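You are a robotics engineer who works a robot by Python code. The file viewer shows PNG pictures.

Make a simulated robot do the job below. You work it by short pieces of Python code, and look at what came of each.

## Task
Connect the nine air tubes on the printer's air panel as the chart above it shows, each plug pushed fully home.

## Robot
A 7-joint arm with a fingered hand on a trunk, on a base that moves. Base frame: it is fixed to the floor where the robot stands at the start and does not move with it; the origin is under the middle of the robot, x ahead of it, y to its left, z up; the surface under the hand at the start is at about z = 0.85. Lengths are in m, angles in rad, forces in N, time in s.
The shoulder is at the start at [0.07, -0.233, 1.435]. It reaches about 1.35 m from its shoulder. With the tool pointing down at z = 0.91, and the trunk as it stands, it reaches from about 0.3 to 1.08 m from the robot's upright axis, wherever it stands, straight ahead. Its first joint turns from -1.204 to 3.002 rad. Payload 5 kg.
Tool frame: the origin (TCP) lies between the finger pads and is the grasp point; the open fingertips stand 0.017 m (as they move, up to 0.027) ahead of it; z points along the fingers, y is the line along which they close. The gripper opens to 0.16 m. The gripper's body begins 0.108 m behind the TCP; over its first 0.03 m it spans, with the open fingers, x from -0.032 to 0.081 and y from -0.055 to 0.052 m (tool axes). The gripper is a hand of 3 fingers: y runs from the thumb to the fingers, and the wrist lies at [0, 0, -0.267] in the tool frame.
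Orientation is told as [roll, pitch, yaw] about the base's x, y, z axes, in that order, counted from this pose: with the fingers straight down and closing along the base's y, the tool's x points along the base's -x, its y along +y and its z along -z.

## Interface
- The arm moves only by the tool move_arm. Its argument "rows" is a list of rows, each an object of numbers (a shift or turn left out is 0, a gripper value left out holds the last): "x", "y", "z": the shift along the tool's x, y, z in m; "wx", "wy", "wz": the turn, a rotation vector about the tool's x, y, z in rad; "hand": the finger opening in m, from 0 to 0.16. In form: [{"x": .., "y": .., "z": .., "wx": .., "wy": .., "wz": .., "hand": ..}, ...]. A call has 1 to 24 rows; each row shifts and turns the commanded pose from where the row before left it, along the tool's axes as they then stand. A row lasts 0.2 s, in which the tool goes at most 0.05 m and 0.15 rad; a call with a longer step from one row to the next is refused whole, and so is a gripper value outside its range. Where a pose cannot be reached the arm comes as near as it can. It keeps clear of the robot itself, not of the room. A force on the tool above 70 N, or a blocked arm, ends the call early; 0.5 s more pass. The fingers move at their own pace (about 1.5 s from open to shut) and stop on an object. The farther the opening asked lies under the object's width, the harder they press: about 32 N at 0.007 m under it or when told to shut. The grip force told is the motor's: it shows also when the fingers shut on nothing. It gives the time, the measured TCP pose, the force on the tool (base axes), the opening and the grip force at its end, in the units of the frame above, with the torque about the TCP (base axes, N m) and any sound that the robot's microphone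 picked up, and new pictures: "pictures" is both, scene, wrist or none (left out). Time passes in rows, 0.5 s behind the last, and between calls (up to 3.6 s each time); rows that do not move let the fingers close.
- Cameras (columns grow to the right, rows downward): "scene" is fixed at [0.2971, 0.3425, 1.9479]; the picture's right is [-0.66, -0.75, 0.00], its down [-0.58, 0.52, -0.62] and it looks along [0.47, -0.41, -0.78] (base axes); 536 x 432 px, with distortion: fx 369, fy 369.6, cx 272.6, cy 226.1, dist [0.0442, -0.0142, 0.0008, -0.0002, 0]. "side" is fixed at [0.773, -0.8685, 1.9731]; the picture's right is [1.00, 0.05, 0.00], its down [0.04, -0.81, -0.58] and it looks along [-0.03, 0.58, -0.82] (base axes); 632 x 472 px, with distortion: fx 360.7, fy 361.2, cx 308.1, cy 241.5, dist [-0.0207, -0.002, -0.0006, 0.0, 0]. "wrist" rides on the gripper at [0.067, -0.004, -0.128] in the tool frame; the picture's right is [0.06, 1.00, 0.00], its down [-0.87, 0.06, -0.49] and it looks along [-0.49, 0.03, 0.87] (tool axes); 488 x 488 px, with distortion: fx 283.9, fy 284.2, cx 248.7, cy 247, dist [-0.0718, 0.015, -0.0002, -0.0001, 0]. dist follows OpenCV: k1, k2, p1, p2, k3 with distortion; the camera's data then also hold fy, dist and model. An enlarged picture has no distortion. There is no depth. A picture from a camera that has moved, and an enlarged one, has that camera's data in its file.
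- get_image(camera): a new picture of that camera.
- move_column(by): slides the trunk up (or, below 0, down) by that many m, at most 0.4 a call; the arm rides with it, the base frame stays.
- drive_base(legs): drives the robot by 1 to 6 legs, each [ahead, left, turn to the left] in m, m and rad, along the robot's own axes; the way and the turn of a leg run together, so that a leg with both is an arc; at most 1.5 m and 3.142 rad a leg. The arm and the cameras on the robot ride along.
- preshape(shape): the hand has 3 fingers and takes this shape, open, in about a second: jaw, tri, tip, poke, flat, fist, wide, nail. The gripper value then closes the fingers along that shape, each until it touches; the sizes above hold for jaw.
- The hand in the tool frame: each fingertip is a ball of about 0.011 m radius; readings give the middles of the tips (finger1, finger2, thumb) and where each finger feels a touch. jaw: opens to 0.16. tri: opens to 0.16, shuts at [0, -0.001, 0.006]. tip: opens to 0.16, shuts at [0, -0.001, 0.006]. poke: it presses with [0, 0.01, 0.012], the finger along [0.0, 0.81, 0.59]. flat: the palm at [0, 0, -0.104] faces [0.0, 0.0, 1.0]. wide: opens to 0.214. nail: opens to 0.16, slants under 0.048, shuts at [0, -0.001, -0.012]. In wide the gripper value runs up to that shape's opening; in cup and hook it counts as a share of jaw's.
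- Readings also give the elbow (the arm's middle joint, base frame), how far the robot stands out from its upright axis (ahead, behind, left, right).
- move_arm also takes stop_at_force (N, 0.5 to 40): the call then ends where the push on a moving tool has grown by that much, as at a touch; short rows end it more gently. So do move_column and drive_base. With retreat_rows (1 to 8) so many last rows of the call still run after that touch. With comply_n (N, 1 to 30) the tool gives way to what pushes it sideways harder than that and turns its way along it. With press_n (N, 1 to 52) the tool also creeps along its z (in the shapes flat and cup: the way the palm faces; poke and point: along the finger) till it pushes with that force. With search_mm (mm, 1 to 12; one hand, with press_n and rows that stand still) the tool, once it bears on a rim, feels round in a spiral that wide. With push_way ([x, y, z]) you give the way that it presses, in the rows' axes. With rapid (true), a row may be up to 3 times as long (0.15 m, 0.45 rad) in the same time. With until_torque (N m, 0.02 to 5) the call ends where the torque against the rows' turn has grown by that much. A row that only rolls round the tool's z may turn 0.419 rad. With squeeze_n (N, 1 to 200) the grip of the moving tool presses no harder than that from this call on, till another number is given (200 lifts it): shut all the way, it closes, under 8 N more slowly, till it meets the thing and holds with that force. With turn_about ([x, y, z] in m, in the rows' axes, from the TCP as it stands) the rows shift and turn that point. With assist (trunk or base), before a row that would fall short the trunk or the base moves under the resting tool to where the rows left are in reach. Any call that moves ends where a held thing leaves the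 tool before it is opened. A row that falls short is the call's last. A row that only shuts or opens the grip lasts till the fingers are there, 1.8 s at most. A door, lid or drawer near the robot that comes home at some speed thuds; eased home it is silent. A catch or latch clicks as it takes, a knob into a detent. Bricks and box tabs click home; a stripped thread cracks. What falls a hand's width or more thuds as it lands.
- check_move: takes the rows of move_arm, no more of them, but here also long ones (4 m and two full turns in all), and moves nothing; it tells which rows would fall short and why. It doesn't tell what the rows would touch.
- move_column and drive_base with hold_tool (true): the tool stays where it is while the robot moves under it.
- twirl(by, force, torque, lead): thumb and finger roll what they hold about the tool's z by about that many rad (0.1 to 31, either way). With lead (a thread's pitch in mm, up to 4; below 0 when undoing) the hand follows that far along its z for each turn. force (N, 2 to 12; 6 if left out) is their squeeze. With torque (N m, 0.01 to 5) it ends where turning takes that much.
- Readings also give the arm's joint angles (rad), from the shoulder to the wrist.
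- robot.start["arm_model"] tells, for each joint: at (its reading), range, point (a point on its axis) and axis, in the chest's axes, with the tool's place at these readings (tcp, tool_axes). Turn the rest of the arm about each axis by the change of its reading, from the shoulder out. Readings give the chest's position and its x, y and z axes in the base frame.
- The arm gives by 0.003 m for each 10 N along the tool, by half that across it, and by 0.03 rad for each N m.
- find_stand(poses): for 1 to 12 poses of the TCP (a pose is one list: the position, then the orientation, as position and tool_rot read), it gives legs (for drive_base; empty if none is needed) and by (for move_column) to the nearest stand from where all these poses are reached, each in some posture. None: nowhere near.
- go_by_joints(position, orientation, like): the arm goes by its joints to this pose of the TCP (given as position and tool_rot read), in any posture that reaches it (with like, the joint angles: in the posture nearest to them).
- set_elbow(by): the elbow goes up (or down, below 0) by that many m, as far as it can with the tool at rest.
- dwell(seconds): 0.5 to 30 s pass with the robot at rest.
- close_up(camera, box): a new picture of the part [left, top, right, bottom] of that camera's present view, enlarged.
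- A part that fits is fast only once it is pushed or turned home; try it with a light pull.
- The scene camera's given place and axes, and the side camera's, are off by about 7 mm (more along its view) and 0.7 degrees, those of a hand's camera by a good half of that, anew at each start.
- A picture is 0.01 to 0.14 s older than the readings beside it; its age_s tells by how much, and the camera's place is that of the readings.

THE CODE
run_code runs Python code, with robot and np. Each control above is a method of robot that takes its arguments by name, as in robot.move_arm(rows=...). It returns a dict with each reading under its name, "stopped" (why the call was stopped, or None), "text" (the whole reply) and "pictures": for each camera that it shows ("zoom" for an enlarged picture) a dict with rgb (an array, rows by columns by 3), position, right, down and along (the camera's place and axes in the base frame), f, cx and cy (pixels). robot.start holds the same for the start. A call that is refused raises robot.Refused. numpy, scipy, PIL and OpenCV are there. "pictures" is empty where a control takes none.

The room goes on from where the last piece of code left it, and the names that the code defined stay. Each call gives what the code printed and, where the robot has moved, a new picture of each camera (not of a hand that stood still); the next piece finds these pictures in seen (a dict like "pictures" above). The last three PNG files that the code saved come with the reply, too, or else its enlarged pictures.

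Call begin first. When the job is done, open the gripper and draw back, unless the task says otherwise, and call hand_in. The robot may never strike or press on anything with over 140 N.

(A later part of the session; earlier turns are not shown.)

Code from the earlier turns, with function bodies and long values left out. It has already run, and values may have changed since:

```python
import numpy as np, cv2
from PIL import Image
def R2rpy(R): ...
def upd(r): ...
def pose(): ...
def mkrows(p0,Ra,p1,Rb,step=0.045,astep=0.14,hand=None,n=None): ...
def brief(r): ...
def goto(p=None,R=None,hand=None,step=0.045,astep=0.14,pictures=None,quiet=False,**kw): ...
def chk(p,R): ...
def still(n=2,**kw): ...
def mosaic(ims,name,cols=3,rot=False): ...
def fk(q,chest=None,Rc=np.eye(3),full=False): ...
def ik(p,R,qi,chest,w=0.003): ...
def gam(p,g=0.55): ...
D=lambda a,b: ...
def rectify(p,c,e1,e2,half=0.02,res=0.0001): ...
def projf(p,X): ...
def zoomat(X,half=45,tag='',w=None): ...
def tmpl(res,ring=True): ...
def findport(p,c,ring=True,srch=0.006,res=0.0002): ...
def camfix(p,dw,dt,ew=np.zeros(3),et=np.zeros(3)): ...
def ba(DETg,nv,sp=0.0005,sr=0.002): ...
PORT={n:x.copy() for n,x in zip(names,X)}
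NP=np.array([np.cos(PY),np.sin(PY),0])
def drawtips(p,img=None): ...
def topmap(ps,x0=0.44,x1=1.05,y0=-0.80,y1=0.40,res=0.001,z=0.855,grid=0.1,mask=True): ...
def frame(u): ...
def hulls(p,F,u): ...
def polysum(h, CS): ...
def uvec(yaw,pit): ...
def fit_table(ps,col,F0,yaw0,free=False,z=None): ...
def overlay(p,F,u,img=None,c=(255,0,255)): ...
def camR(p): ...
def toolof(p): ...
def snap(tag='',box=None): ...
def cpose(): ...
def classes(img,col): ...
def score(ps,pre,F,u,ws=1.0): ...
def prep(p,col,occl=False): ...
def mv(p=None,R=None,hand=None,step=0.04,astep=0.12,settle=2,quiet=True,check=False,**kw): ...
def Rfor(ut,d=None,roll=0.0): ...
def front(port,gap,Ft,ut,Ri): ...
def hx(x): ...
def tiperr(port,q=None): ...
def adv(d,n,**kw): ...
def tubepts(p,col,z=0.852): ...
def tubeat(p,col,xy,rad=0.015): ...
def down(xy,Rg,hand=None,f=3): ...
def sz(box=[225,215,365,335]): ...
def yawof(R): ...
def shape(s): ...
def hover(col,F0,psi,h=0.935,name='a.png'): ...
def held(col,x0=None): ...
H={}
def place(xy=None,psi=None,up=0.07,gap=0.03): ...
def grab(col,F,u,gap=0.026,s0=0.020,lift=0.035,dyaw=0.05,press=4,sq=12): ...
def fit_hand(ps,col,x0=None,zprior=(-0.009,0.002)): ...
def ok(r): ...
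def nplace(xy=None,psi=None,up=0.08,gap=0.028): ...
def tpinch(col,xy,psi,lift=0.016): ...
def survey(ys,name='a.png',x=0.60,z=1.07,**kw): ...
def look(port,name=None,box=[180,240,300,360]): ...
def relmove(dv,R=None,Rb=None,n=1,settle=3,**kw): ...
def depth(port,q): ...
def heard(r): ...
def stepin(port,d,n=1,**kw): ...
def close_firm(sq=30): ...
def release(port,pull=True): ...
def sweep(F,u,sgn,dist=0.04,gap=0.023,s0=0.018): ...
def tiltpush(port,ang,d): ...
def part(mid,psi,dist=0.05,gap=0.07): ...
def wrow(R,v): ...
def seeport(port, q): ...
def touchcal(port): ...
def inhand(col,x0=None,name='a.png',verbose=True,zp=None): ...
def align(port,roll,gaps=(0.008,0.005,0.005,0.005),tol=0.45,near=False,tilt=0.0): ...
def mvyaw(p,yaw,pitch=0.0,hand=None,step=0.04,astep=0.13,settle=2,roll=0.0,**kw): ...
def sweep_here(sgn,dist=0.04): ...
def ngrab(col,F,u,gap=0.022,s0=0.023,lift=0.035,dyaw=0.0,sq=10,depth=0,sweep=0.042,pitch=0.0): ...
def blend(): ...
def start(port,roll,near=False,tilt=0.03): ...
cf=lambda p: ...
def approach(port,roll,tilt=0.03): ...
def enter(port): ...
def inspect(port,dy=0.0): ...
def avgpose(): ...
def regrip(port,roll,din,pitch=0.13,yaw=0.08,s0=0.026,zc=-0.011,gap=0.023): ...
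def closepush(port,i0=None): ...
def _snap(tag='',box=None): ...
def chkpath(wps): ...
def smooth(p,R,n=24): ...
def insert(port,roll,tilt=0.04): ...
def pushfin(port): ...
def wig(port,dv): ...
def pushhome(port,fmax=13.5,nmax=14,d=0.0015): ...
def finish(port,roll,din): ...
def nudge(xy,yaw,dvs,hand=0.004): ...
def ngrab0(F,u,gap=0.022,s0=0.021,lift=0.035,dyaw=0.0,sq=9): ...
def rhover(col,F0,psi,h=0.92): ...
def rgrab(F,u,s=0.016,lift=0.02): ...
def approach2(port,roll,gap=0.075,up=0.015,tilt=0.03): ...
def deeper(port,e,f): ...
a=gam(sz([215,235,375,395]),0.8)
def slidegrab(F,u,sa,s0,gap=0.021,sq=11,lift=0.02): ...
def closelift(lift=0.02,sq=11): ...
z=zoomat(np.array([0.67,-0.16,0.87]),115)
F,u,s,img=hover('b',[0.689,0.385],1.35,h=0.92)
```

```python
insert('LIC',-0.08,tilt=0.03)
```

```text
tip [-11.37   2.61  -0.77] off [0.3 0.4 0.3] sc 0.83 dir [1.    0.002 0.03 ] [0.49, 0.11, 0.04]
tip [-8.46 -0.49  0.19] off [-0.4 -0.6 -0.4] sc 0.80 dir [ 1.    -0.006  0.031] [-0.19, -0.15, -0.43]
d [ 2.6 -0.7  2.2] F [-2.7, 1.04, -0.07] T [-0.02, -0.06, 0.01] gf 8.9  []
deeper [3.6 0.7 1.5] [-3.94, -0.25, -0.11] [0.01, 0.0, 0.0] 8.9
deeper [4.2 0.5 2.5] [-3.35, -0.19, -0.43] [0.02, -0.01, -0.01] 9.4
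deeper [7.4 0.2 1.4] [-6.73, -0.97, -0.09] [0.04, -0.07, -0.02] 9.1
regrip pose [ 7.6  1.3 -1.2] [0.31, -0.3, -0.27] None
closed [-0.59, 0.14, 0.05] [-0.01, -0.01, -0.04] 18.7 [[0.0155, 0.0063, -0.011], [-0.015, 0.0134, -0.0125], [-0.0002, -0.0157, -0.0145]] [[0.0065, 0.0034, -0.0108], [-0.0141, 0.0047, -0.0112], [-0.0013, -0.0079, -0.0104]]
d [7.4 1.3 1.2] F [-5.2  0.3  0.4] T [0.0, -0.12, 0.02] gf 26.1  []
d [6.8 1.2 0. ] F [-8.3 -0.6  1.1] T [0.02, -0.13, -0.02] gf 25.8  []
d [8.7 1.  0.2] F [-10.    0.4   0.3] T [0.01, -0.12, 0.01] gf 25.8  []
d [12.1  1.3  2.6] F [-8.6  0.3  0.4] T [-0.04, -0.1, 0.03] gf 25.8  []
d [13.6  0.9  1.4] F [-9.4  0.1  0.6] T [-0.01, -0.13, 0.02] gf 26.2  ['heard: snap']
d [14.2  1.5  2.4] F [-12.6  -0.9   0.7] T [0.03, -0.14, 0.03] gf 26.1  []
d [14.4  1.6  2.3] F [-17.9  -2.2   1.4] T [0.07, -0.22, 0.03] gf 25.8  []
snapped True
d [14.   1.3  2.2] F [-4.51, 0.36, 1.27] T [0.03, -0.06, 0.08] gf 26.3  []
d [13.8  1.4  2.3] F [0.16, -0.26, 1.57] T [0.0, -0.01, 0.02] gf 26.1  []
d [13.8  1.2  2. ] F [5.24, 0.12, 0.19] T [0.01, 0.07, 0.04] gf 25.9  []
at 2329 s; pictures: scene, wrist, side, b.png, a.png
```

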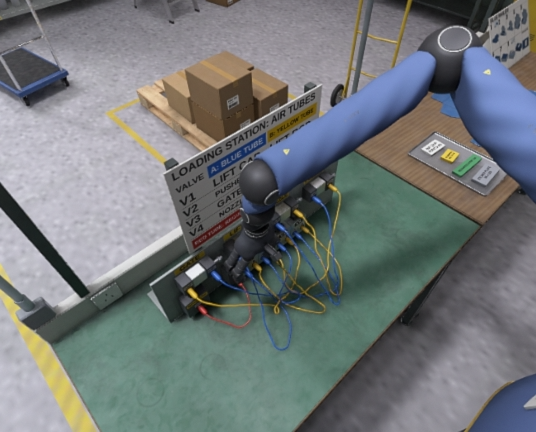

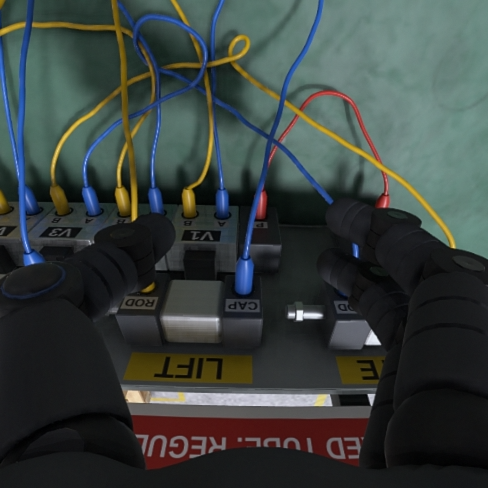

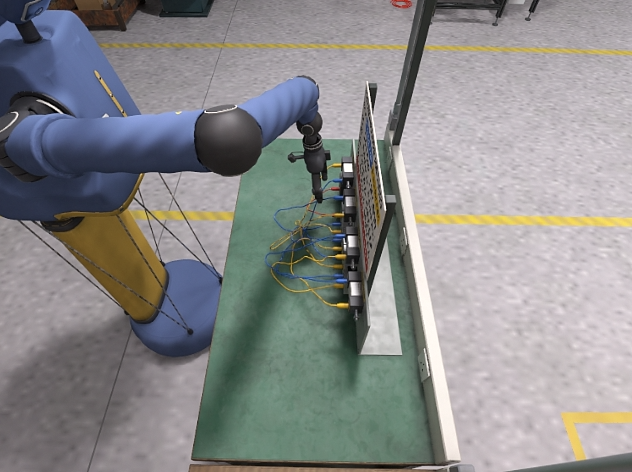

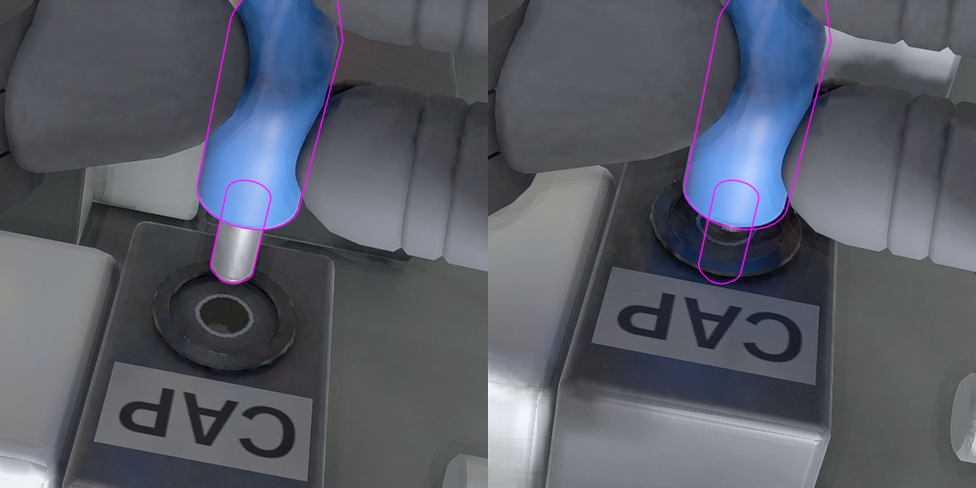

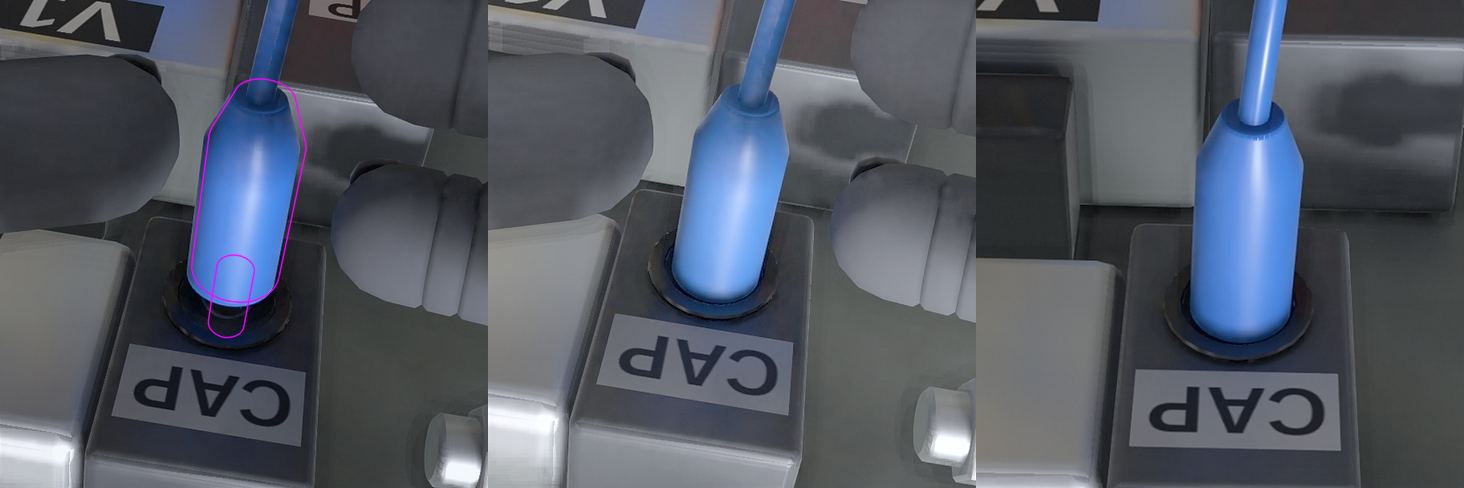

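```python
def lab(im,t):
    im=np.ascontiguousarray(im[::-1,::-1]);cv2.putText(im,t,(6,24),0,0.8,(255,255,0),2);return im
ups=[];los={}
seq=[('GAC',['OUT']),('GAR',[]),('LIC',['P','V1A']),('LIR',['V1B','V2A']),('NOC',['V2B','V3A']),('NOR',['V3B','V4A','V4B']),('PUC',[]),('PUR',[])]
ok(mvyaw([0.76,0.016,1.085],0,pitch=-0.15,hand=0.14,settle=0))
for pt,lo in seq:
    P=PORT[pt];ok(mvyaw([P[0]-0.09,P[1],P[2]+0.06],0,pitch=-0.15,hand=0.14,settle=3))
    ups.append(lab(gam(zoomat(P-0.012*NP,40),0.7),pt))
    for l in lo: los[l]=lab(gam(zoomat(PORT[l]-0.012*NP,40),0.6)[104:384,104:384].copy(),'');los[l]=cv2.resize(los[l],(366,366),interpolation=cv2.INTER_CUBIC);cv2.putText(los[l],l,(6,24),0,0.8,(255,255,0),2)
ups=[cv2.resize(i,(366,366),interpolation=cv2.INTER_AREA) for i in ups]
Image.fromarray(np.vstack([np.hstack(ups[:4]),np.hstack(ups[4:])])).save('a.png')
L=list(los.values());Image.fromarray(np.vstack([np.hstack(L[:5]),np.hstack(L[5:])])).save('b.png')
```

```text
at 2342 s; pictures: scene, wrist, side, a.png, b.png
```

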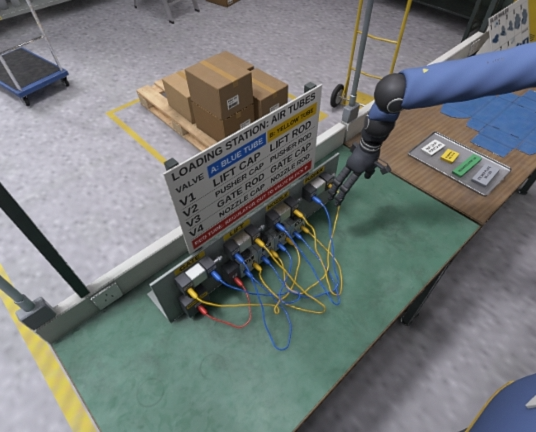

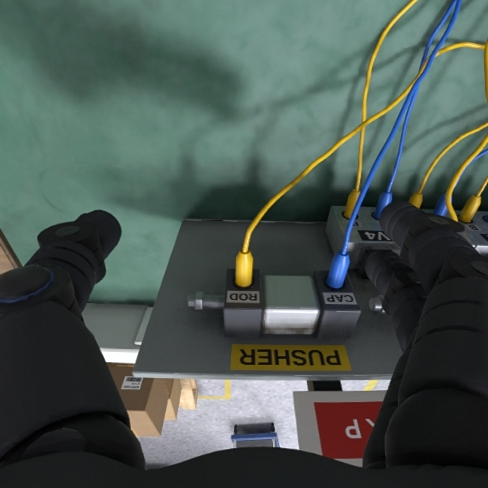

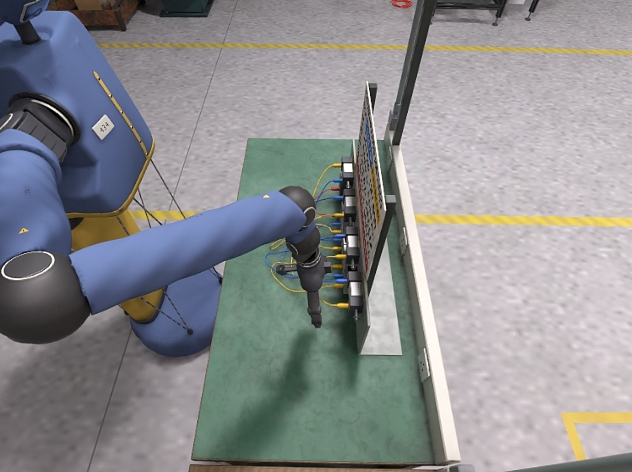

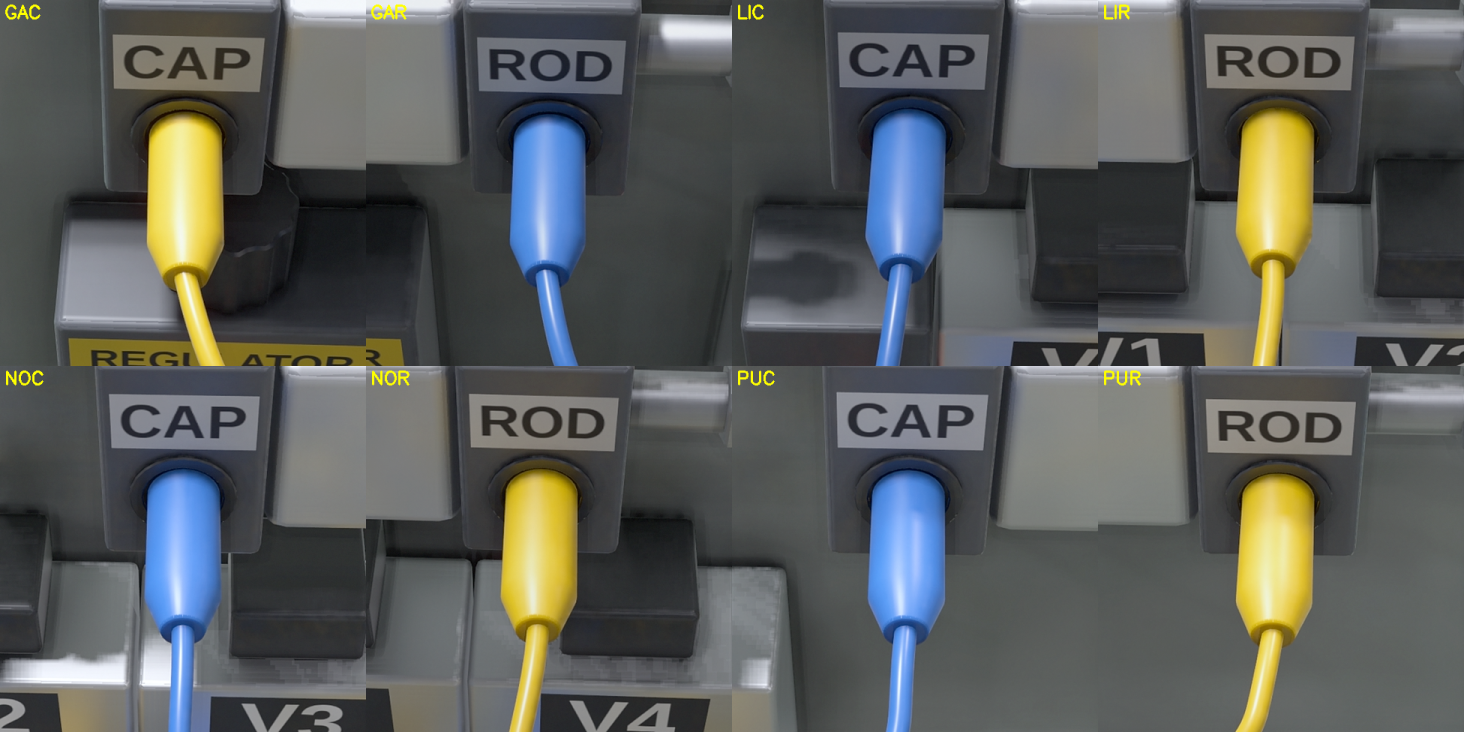

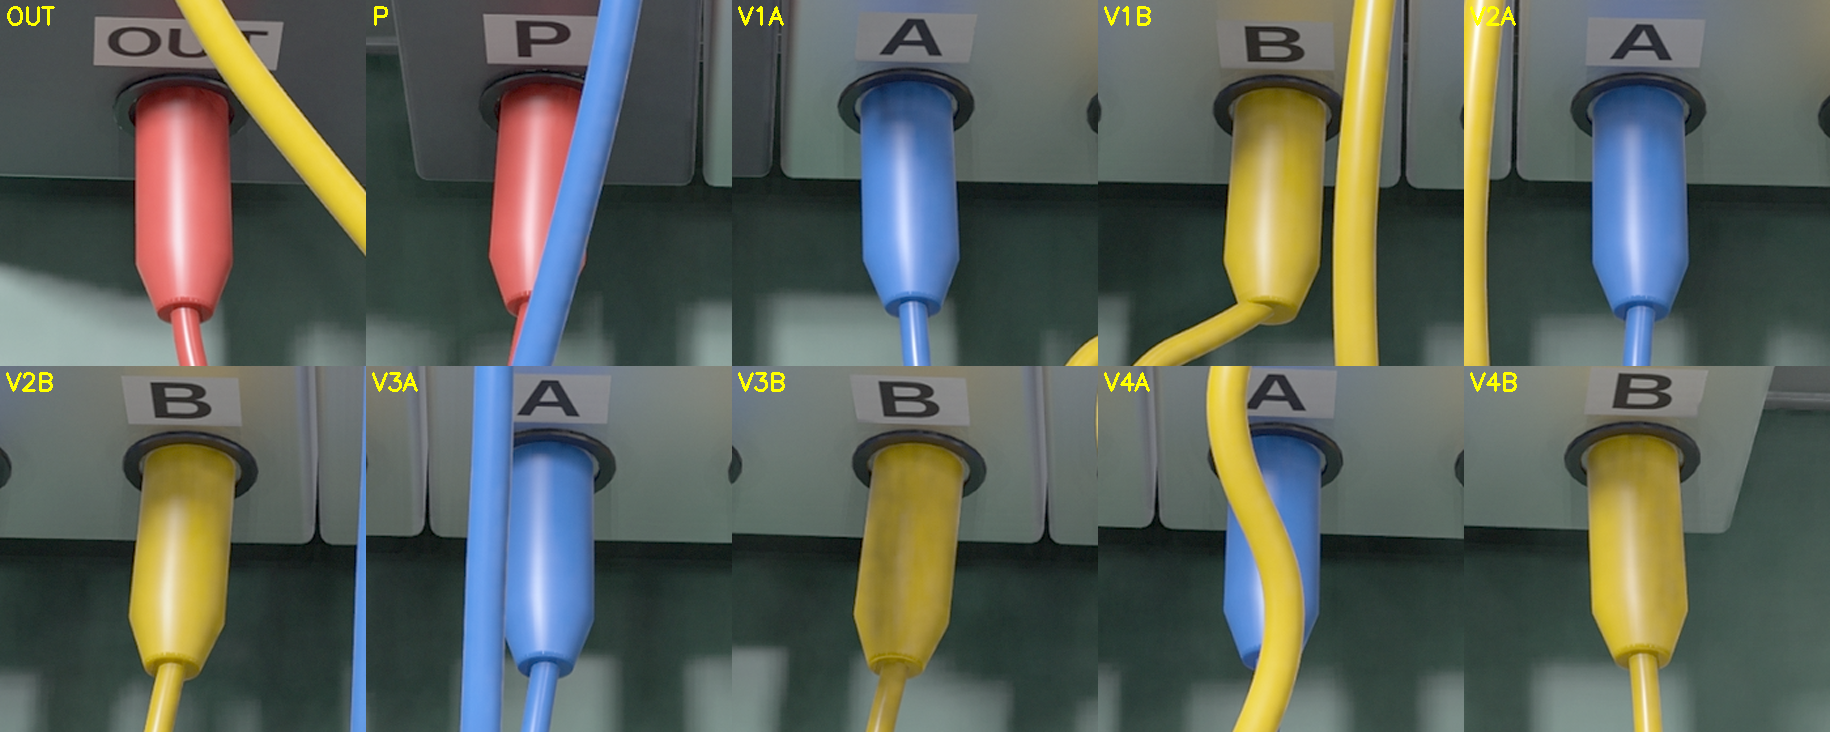

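```python
ok(mvyaw([0.66,-0.38,1.16],0,pitch=-0.1,hand=0.16,settle=0))
ok(mvyaw([0.60,-0.55,1.25],0,pitch=0.0,hand=0.16,settle=2))
a=robot.close_up(camera='scene',box=[155,75,335,260])['pictures']['zoom'];Image.fromarray(gam(a,0.85)).save('c.png')
def tile(cam,x0,y0,w,h,nx,ny):
    rows=[]
    for j in range(ny):
        rows.append(np.hstack([robot.close_up(camera=cam,box=[x0+i*w,y0+j*h,x0+(i+1)*w,y0+(j+1)*h])['pictures']['zoom']['rgb'] for i in range(nx)]))
    return np.vstack(rows)
Image.fromarray(gam(sz([255,150,375,320]),0.8)).save('b.png')
ok(mvyaw([0.62,-0.13,1.17],0,pitch=0.0,hand=0.16,settle=3))
z=robot.close_up(camera='wrist',box=[70,130,420,480])['pictures']['zoom']
Image.fromarray(cv2.resize(gam(z,0.75)[::-1,::-1],(976,976),interpolation=cv2.INTER_CUBIC)).save('a.png')
```

```text
OUT OF REACH [2.649, 1.159, -2.545, 2.012, -1.468, 0.351, 0.674]
Traceback (most recent call last):
  File "code193", line 2, in <module>
    ok(mvyaw([0.60,-0.55,1.25],0,pitch=0.0,hand=0.16,settle=2))
    ~~^^^^^^^^^^^^^^^^^^^^^^^^^^^^^^^^^^^^^^^^^^^^^^^^^^^^^^^^^
  File "code45", line 24, in ok
    if r['stopped'] or 'out of reach' in r['text']: raise RuntimeError(str(r['stopped'])+' '+r['text'])
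                                                    ^^^^^^^^^^^^^^^^^^^^^^^^^^^^^^^^^^^^^^^^^^^^^^^^^^^
RuntimeError: None clock: 2345.5
position: [0.5987, -0.5464, 1.2466]
tool_rot: [0.007, -0.003, 0.002]
force: [0.3, -0.2, -0.1]
wrist_torque: [0.01, 0.0, -0.02]
finger_gap: 0.1599
grip_force: 0.1
shape: nail
fingertips: [[0.0143, 0.0896, 0.0074], [-0.0151, 0.0912, 0.0056], [-0.0006, -0.0924, 0.0045]]
joint angles: [2.649, 1.159, -2.545, 2.012, -1.468, 0.351, 0.674]
elbow: [0.2147, -0.7384, 1.6325]
out of reach, approached as far as the arm can: row 6 (row 6: joint 3, 5 at its end (1 is at the shoulder); short by 0.008 m and 0.0 rad)
joints allow a turn about the tool's z of: [2.269, -3.665]
trunk travel left (down, up): [-0.822, 0.118]
robot x, y, heading: [-0.0044, -0.0013, 0.002]
stands out: [0.658, 0.28, 0.28, 0.848]
chest position: [0.0032, -0.0087, 1.4318]
chest axes: [[1.0, 0.0001, -0.0026], [-0.0001, 1.0, 0.0059], [0.0026, -0.0059, 1.0]]
at 2345 s; pictures: scene, wrist, side
```

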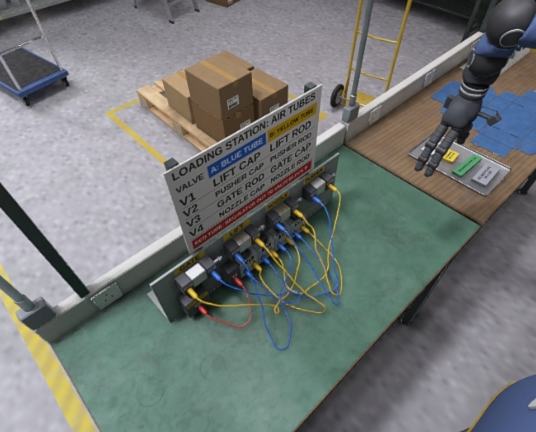

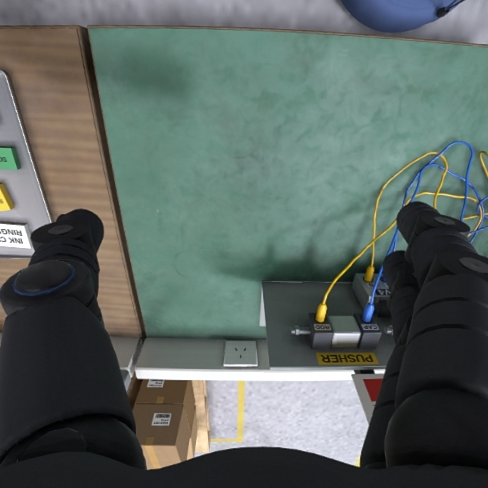

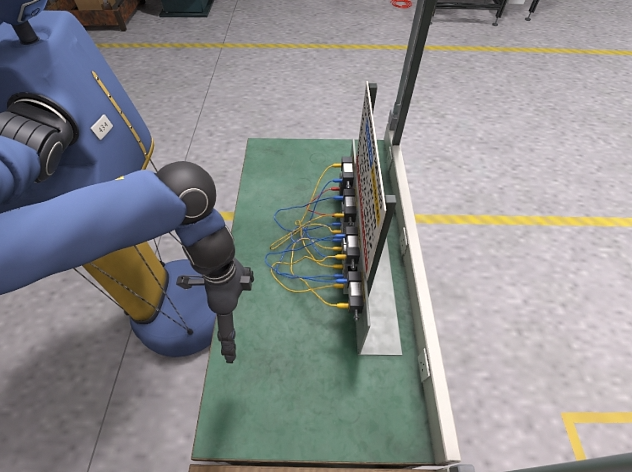

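```python
a=robot.close_up(camera='scene',box=[155,75,335,260])['pictures']['zoom'];Image.fromarray(gam(a,0.85)).save('c.png')
def tile(cam,x0,y0,w,h,nx,ny):
    rows=[]
    for j in range(ny):
        rows.append(np.hstack([robot.close_up(camera=cam,box=[x0+i*w,y0+j*h,x0+(i+1)*w,y0+(j+1)*h])['pictures']['zoom']['rgb'] for i in range(nx)]))
    return np.vstack(rows)
Image.fromarray(tile('side',258,155,106,79,1,2)).save('b.png')
Image.fromarray(tile('scene',180,175,88,71,2,2)).save('a.png')
```

```text
at 2345 s; pictures: c.png, b.png, a.png
```

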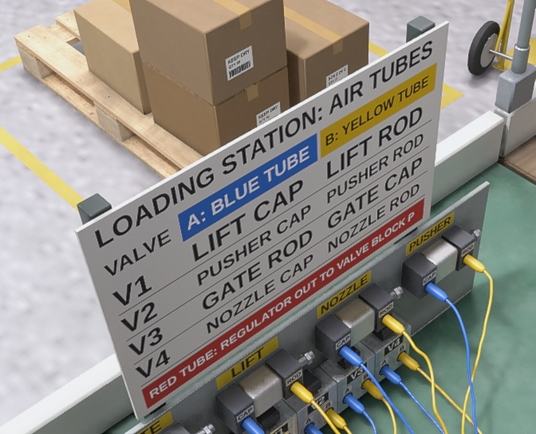

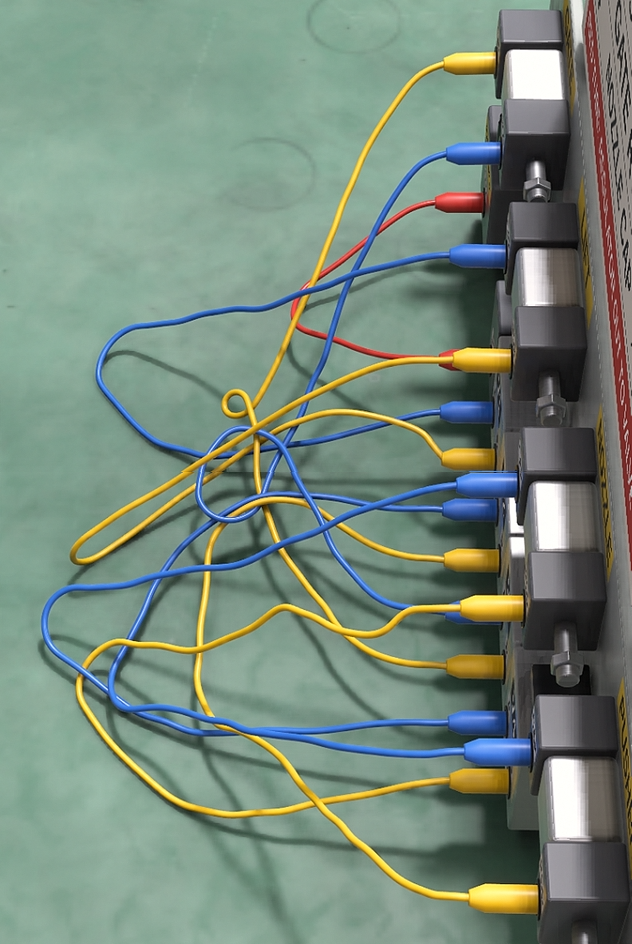

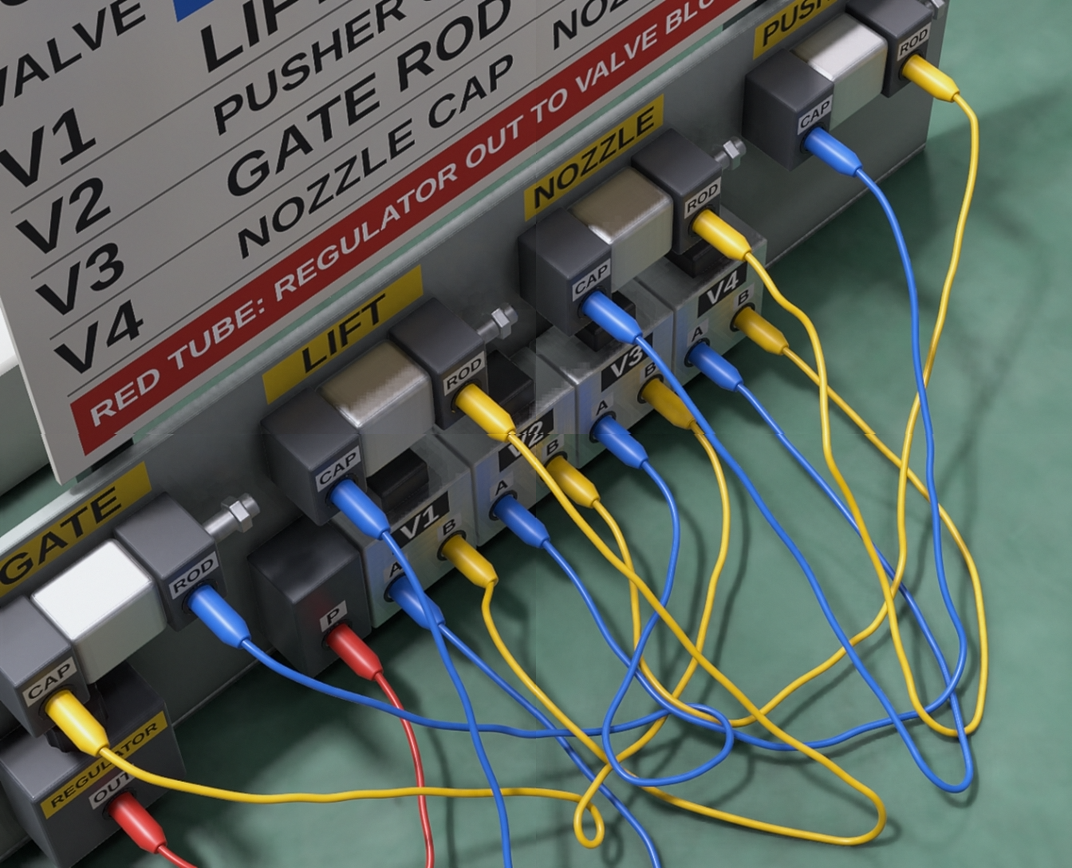

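Request:
hand_in()

```text
Handed in.
```

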